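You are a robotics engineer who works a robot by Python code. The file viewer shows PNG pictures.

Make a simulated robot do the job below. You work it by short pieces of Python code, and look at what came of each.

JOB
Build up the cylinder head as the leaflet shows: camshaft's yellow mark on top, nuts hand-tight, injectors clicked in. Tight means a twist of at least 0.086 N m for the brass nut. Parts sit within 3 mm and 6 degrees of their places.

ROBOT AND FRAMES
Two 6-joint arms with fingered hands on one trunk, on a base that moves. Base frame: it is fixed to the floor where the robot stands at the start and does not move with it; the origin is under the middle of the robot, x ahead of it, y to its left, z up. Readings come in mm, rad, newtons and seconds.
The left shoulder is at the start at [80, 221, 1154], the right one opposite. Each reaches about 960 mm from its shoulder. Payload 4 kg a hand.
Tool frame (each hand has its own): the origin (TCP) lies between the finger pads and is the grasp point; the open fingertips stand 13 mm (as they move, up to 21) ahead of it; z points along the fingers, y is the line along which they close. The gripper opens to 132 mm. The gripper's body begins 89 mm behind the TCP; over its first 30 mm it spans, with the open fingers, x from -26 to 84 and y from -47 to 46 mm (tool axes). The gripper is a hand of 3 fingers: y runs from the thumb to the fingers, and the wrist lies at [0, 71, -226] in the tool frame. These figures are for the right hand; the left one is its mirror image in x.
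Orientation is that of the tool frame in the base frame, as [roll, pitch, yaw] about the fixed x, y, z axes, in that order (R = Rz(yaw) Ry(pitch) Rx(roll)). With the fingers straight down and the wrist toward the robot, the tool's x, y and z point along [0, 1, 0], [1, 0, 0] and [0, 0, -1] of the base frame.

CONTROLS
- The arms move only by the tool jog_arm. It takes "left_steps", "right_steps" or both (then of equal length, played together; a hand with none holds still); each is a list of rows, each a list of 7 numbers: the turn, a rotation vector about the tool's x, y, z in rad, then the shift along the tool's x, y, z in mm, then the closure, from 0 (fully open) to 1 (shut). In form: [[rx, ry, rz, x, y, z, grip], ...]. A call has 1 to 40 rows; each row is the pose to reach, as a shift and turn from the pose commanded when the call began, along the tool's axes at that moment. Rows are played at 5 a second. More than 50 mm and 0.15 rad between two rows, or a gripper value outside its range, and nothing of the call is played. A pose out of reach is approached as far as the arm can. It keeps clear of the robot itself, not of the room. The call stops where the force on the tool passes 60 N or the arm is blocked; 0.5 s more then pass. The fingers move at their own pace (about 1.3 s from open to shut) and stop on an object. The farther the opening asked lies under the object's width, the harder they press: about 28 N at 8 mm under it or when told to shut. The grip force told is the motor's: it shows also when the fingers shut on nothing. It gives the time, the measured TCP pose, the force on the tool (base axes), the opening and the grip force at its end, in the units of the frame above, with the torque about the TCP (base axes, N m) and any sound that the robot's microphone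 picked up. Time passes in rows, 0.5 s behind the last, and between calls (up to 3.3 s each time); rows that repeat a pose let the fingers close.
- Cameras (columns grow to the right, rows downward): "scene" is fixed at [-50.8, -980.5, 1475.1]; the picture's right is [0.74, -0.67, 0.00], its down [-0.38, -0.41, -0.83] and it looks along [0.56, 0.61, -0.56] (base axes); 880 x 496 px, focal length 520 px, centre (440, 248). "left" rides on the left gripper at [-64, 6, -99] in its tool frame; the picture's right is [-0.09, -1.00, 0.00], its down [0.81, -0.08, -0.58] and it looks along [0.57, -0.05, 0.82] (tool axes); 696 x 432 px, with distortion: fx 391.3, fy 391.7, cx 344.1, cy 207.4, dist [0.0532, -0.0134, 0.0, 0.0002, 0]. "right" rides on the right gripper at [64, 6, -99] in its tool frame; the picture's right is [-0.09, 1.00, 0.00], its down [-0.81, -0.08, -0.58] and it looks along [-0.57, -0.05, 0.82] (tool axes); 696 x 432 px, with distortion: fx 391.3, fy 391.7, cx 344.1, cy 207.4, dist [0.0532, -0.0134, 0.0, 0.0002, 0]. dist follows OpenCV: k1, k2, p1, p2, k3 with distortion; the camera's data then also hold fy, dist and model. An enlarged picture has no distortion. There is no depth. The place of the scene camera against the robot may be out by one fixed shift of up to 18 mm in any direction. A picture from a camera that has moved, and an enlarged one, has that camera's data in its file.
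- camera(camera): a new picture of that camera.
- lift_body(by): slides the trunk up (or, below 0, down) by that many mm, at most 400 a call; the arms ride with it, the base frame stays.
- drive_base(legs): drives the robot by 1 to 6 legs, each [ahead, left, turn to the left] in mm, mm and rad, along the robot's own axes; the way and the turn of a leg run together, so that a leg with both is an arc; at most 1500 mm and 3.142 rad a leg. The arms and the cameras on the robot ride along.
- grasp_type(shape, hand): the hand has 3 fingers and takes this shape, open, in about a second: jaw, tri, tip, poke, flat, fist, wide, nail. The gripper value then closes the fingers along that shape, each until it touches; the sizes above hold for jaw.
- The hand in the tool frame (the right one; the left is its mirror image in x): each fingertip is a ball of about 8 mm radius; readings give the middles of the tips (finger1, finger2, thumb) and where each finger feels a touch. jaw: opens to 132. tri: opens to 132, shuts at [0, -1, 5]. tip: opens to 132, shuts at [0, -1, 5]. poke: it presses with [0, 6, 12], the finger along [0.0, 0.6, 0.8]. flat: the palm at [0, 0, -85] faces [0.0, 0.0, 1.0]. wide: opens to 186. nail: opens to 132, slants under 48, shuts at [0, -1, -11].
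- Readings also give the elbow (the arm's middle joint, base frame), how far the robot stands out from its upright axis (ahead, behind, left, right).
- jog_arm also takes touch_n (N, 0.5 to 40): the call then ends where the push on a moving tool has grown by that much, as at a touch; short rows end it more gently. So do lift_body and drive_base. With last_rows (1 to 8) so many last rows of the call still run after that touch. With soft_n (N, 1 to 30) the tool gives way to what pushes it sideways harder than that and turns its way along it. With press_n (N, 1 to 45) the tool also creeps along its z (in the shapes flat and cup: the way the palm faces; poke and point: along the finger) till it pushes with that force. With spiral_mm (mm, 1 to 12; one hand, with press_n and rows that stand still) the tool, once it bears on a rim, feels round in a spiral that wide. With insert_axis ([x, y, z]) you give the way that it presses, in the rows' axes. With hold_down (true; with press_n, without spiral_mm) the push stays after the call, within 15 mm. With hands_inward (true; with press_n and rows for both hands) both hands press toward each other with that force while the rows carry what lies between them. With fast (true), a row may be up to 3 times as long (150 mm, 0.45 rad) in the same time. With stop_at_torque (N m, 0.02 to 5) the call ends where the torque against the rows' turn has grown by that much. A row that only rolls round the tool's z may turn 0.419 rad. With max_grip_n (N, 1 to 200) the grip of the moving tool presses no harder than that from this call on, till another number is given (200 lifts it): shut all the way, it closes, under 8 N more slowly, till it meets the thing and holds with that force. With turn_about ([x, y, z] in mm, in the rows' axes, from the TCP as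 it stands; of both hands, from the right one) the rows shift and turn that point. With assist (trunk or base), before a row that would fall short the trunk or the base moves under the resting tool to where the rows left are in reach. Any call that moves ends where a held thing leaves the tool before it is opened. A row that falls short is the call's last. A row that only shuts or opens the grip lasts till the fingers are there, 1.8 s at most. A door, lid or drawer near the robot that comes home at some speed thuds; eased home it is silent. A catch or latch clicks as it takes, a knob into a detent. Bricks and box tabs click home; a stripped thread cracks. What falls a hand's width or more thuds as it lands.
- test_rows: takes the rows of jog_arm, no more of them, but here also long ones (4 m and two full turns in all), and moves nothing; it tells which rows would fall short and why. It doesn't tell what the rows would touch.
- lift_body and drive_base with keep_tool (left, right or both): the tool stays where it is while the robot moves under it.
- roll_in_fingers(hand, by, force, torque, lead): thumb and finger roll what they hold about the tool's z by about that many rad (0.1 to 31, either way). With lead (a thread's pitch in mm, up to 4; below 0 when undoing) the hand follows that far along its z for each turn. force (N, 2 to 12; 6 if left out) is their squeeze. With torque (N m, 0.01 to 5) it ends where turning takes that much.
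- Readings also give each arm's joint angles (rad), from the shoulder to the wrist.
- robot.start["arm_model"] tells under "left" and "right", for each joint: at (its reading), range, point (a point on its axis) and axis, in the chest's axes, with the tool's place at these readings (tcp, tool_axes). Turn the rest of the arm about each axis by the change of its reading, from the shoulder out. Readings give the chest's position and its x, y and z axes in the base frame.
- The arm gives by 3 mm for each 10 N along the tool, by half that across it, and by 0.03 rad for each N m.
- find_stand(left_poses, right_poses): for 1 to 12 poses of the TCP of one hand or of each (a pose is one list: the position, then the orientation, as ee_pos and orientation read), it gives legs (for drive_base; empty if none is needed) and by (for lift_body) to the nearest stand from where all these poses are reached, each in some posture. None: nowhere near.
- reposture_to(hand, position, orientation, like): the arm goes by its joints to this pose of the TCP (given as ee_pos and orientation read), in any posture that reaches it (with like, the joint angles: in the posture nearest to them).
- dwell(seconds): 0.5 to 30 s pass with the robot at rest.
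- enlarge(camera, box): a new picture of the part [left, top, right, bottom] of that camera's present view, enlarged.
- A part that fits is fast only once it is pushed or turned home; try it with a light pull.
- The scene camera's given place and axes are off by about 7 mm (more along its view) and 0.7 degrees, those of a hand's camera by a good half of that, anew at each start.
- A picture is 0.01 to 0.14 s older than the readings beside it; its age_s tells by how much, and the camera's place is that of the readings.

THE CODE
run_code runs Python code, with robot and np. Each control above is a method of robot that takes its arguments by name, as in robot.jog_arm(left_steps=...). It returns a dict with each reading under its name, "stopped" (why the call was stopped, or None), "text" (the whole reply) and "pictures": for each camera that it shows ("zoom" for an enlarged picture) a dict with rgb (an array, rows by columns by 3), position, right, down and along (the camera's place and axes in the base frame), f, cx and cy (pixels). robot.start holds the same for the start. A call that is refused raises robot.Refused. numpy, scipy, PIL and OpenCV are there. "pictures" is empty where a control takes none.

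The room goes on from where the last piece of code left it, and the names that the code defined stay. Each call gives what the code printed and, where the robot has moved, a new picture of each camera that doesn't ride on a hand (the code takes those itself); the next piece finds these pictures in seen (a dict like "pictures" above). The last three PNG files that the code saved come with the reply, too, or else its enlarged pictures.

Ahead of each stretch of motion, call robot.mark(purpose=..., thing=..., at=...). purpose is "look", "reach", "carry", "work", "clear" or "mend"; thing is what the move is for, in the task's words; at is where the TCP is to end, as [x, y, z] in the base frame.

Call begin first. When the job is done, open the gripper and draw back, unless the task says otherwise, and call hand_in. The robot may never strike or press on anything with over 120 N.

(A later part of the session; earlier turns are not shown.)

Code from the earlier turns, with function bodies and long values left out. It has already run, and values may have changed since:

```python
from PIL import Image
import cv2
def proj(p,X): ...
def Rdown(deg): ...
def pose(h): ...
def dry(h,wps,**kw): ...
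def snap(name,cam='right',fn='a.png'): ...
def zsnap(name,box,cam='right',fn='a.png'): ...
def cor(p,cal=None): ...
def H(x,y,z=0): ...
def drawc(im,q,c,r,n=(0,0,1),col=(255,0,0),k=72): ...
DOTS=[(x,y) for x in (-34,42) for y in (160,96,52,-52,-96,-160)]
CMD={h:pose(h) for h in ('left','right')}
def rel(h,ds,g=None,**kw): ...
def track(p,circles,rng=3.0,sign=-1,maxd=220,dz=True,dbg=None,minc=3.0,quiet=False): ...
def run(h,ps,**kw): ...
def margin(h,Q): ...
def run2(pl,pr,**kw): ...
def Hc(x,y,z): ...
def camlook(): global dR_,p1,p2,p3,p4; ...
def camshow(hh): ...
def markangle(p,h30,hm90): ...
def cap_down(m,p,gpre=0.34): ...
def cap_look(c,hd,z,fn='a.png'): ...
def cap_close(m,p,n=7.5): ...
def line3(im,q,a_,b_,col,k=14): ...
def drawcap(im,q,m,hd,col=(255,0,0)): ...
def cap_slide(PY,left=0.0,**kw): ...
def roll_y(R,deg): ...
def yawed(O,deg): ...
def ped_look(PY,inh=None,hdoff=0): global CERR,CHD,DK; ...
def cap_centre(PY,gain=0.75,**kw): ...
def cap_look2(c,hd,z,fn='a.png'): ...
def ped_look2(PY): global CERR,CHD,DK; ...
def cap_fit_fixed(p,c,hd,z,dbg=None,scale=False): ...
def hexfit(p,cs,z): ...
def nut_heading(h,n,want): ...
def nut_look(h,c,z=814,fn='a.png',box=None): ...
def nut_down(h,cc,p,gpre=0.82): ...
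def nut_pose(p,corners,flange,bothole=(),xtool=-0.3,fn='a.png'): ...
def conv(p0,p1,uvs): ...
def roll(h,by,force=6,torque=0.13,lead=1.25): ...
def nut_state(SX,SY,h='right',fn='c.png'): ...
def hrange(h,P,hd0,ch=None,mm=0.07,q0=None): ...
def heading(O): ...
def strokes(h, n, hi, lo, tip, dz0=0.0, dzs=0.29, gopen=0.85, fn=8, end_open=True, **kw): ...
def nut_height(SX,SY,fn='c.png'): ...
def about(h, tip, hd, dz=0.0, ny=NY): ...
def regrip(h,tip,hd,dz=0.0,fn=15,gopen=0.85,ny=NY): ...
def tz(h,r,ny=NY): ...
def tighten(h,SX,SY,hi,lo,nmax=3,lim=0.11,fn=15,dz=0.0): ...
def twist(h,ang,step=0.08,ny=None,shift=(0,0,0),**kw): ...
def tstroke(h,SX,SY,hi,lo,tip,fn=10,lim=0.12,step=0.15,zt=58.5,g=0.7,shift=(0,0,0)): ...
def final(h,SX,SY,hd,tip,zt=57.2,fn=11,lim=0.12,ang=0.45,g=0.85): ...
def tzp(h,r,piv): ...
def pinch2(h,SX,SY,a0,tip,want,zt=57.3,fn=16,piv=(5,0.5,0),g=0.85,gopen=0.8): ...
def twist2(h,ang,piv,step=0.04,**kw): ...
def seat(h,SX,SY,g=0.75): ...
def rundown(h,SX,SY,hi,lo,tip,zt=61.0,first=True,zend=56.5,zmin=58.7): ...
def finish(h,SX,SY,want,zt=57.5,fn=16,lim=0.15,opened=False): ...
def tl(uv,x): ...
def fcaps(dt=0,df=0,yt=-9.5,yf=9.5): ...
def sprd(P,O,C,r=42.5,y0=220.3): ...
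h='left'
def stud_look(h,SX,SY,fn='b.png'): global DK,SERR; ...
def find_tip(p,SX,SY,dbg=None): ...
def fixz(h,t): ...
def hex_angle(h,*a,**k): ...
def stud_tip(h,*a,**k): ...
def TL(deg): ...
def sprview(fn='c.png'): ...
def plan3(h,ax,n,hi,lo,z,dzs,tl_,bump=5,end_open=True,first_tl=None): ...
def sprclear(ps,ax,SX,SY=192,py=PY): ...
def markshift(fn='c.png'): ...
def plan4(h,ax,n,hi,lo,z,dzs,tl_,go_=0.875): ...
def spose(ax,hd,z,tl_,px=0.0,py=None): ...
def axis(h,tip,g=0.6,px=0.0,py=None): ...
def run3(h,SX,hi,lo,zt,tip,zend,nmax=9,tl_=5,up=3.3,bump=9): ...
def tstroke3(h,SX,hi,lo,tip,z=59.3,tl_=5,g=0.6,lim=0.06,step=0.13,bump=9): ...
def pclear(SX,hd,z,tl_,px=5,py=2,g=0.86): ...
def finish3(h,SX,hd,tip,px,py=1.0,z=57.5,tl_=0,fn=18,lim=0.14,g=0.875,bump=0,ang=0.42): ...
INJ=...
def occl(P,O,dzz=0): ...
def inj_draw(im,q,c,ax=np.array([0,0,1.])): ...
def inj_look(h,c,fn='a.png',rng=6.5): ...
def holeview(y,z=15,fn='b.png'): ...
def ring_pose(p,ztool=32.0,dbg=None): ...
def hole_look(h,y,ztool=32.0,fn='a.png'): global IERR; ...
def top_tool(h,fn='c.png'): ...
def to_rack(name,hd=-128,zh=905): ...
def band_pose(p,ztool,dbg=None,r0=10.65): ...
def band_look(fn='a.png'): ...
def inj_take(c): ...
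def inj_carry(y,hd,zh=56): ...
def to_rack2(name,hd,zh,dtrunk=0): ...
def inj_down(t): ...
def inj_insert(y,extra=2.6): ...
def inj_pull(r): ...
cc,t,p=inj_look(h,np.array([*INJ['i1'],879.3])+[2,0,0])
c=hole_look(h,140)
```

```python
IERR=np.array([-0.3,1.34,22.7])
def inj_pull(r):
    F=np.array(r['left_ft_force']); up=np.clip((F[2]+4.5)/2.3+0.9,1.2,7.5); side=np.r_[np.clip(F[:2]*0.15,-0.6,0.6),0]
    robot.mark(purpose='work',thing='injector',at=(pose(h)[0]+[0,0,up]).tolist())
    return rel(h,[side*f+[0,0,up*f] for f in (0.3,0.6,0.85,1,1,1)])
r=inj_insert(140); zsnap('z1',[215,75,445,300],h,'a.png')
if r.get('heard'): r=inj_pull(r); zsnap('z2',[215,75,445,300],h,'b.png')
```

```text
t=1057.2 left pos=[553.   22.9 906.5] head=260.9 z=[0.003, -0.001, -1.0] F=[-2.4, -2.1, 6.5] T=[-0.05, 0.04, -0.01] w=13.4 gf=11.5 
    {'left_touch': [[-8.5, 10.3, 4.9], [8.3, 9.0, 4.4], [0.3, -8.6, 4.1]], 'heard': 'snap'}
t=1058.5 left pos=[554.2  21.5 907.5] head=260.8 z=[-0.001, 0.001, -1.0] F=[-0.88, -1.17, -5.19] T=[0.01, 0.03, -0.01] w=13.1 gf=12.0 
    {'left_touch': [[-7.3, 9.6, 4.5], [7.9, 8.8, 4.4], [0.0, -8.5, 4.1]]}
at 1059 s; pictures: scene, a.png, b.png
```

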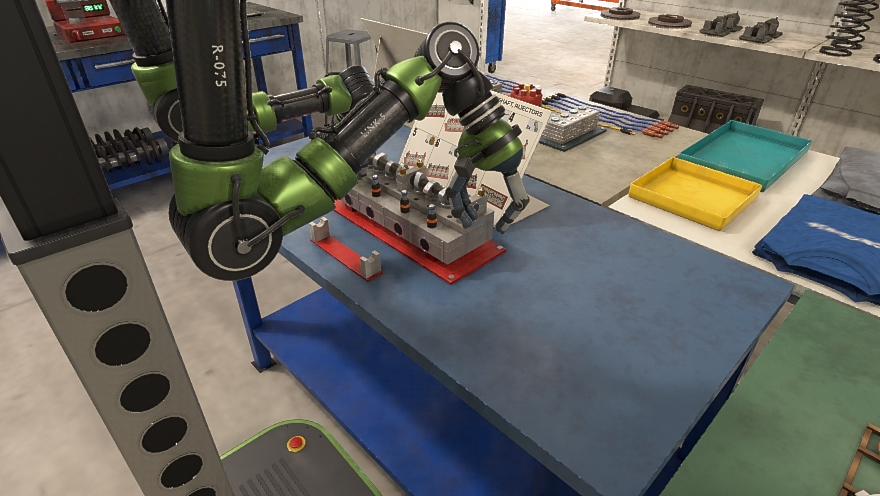

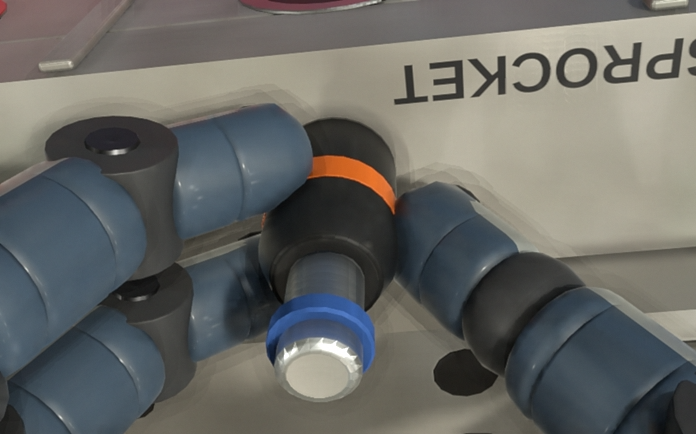

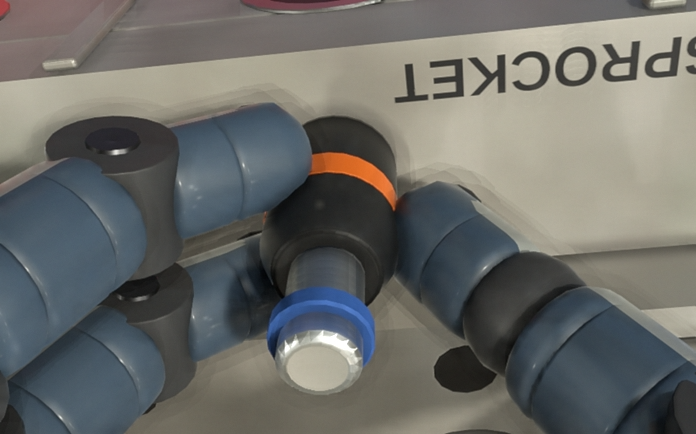

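```python
P,O=CMD[h]; P0=P-[0,0,1.2]; Pe=np.array([470,30,1040.])
robot.mark(purpose='clear',thing='injector',at=Pe.tolist())
r=run(h,[(P0,O,1.0),(P0,O,0.76)])
wps=[(P0+[0,0,60],O,0.74),(Pe,Rdown(-108),0.15)]
ps,Q=dry(h,wps,v=36,rad=20); print(margin(h,Q)); assert margin(h,Q).min()>0.05
pr=[(CMD['right'][0],CMD['right'][1],0.75+(0.15-0.75)*(k+1)/len(ps)) for k in range(len(ps))]
r=run2(ps,pr)
snap('finL','left','a.png'); snap('finR','right','b.png'); zsnap('finS',[325,135,505,245],'scene','c.png')
```

```text
t=1059.9 left pos=[554.7  21.5 907.6] head=260.9 z=[0.002, 0.001, -1.0] F=[-0.3, -0.6, 0.6] T=[-0.01, 0.01, -0.03] w=32.3 gf=0.0 
left rows 7 ikerr 0.0 qmin [-0.12 -0.19  1.62 -0.7  -1.77 -2.  ] qmax [-0.12  0.02  2.18 -0.7  -1.6  -1.66] low elbow [ 145.   -4. 1157.]
{'head': (6, 'fing', 0), 'ped1': (4, 'thumb', 0), 'cam': (28, 'thumb', 0), 'spr': (26, 'thumb', 0)}
[1.75 0.97 0.38 2.16 0.24 1.  ]
t=1062.6 left pos=[ 473.4   31.1 1041.3] head=252.1 z=[-0.0, -0.001, -1.0] F=[0.2, -0.2, 0.3] T=[-0.03, 0.03, 0.0] w=113.4 gf=0.1 
t=1062.6 right pos=[ 438.1 -528.4 1071.6] head=111.7 z=[-0.001, 0.005, -1.0] F=[0.2, 0.5, 1.1] T=[-0.01, 0.0, 0.05] w=112.9 gf=0.1
at 1063 s; pictures: scene, a.png, b.png, c.png
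```

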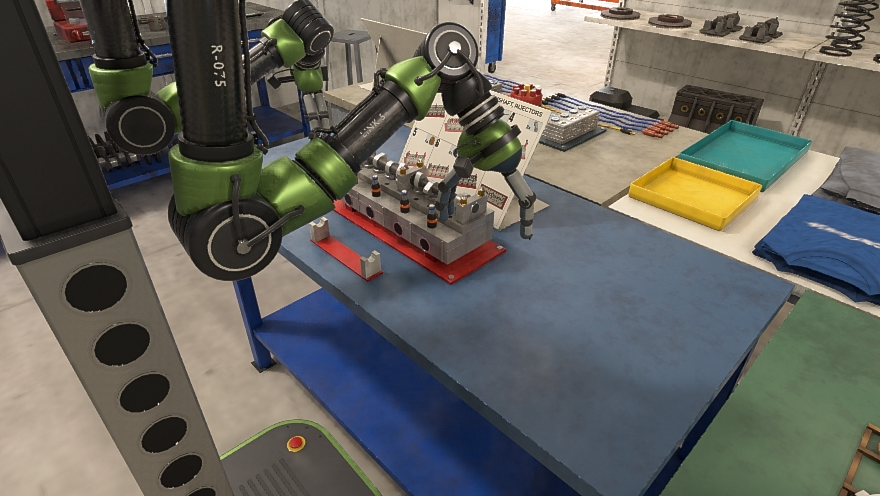

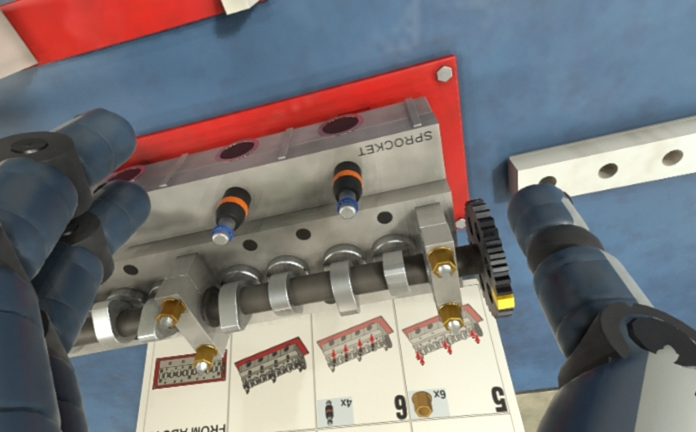

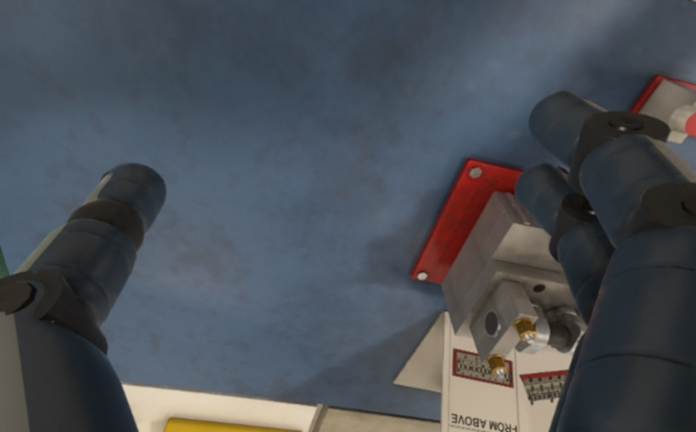

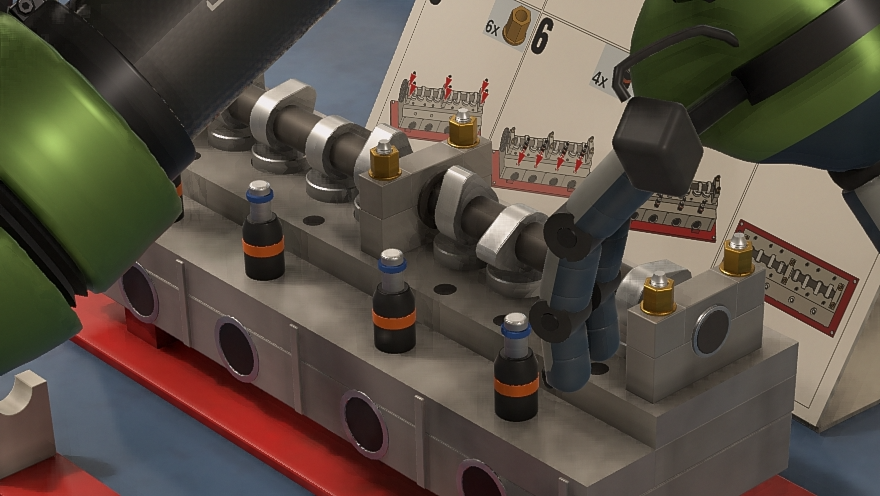

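```python
pm=zsnap('m',[400,190,560,345],'left',None); q=cor(pm); im=pm['rgb'].copy()
pd_=zsnap('d',[200,150,480,330],'left',None)
d=track([pd_],[(H(x,y),5.95) for x,y in DOTS if x<0],maxd=400,rng=3,dz=False); d=np.zeros(3) if d is None else d
for ang,col in ((0,(0,255,0)),(6,(255,0,0)),(-6,(255,0,0))):
    a=np.radians(ang); pts=[proj(q,H(43*np.sin(a),y,25+43*np.cos(a))+d) for y in (216,236)]; cv2.line(im,*[tuple(np.round(u).astype(int).tolist()) for u in pts],col,1)
Image.fromarray(im).save('a.png')
im=pd_['rgb'].copy(); q=cor(pd_)
for y in (52,140):
    drawc(im,q,H(-68,y,-18)+d,10.4,col=(0,255,0),k=24); drawc(im,q,H(-68,y,31)+d,4.9,col=(0,255,0),k=16)
for y in (32,72,120,160): drawc(im,q,H(0,y,8)+d,16,col=(0,255,255),k=24)
Image.fromarray(im).save('b.png')
zsnap('s',[385,160,500,232],'scene','c.png')
```

```text
track [ 1.1  -0.86  0.  ] inliers 81 / 96
at 1063 s; pictures: a.png, b.png, c.png
```

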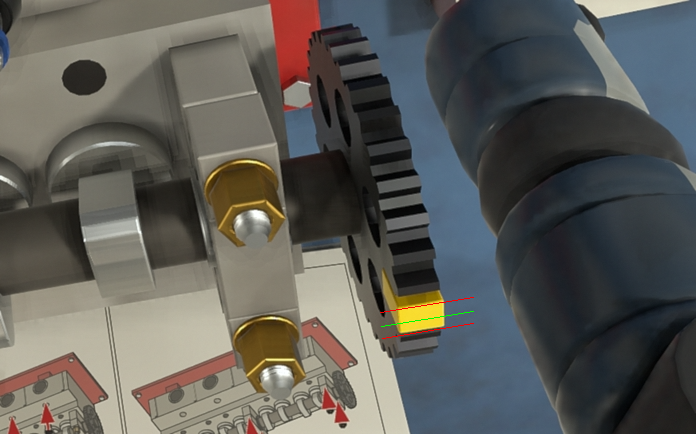

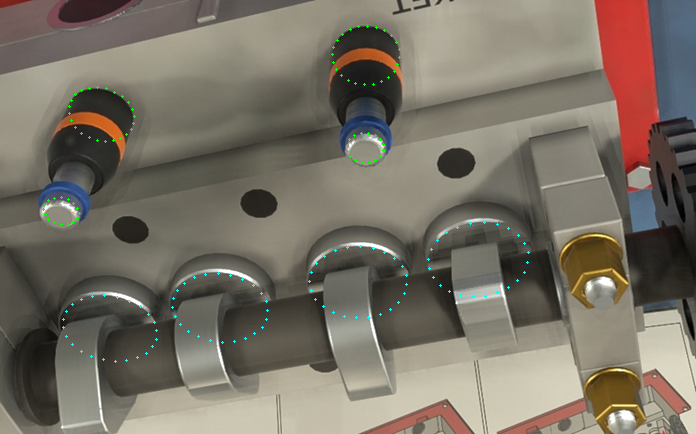

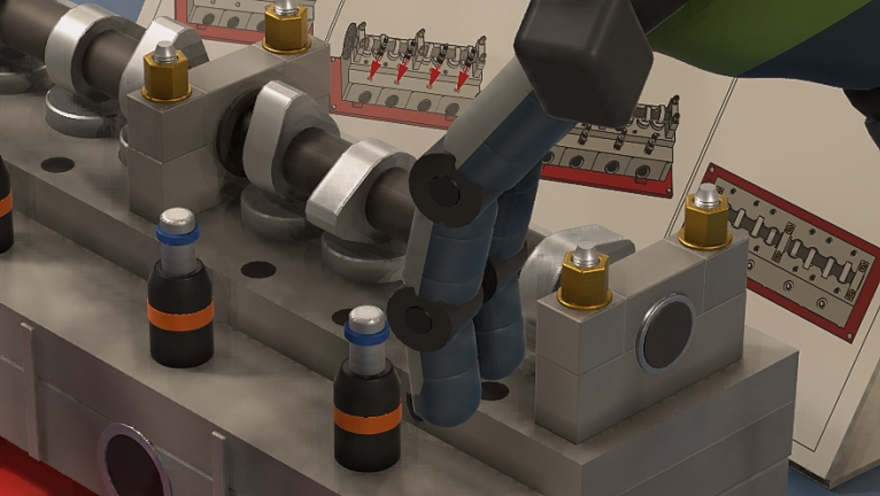

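Request:
hand_in()

```text
Handed in.
```

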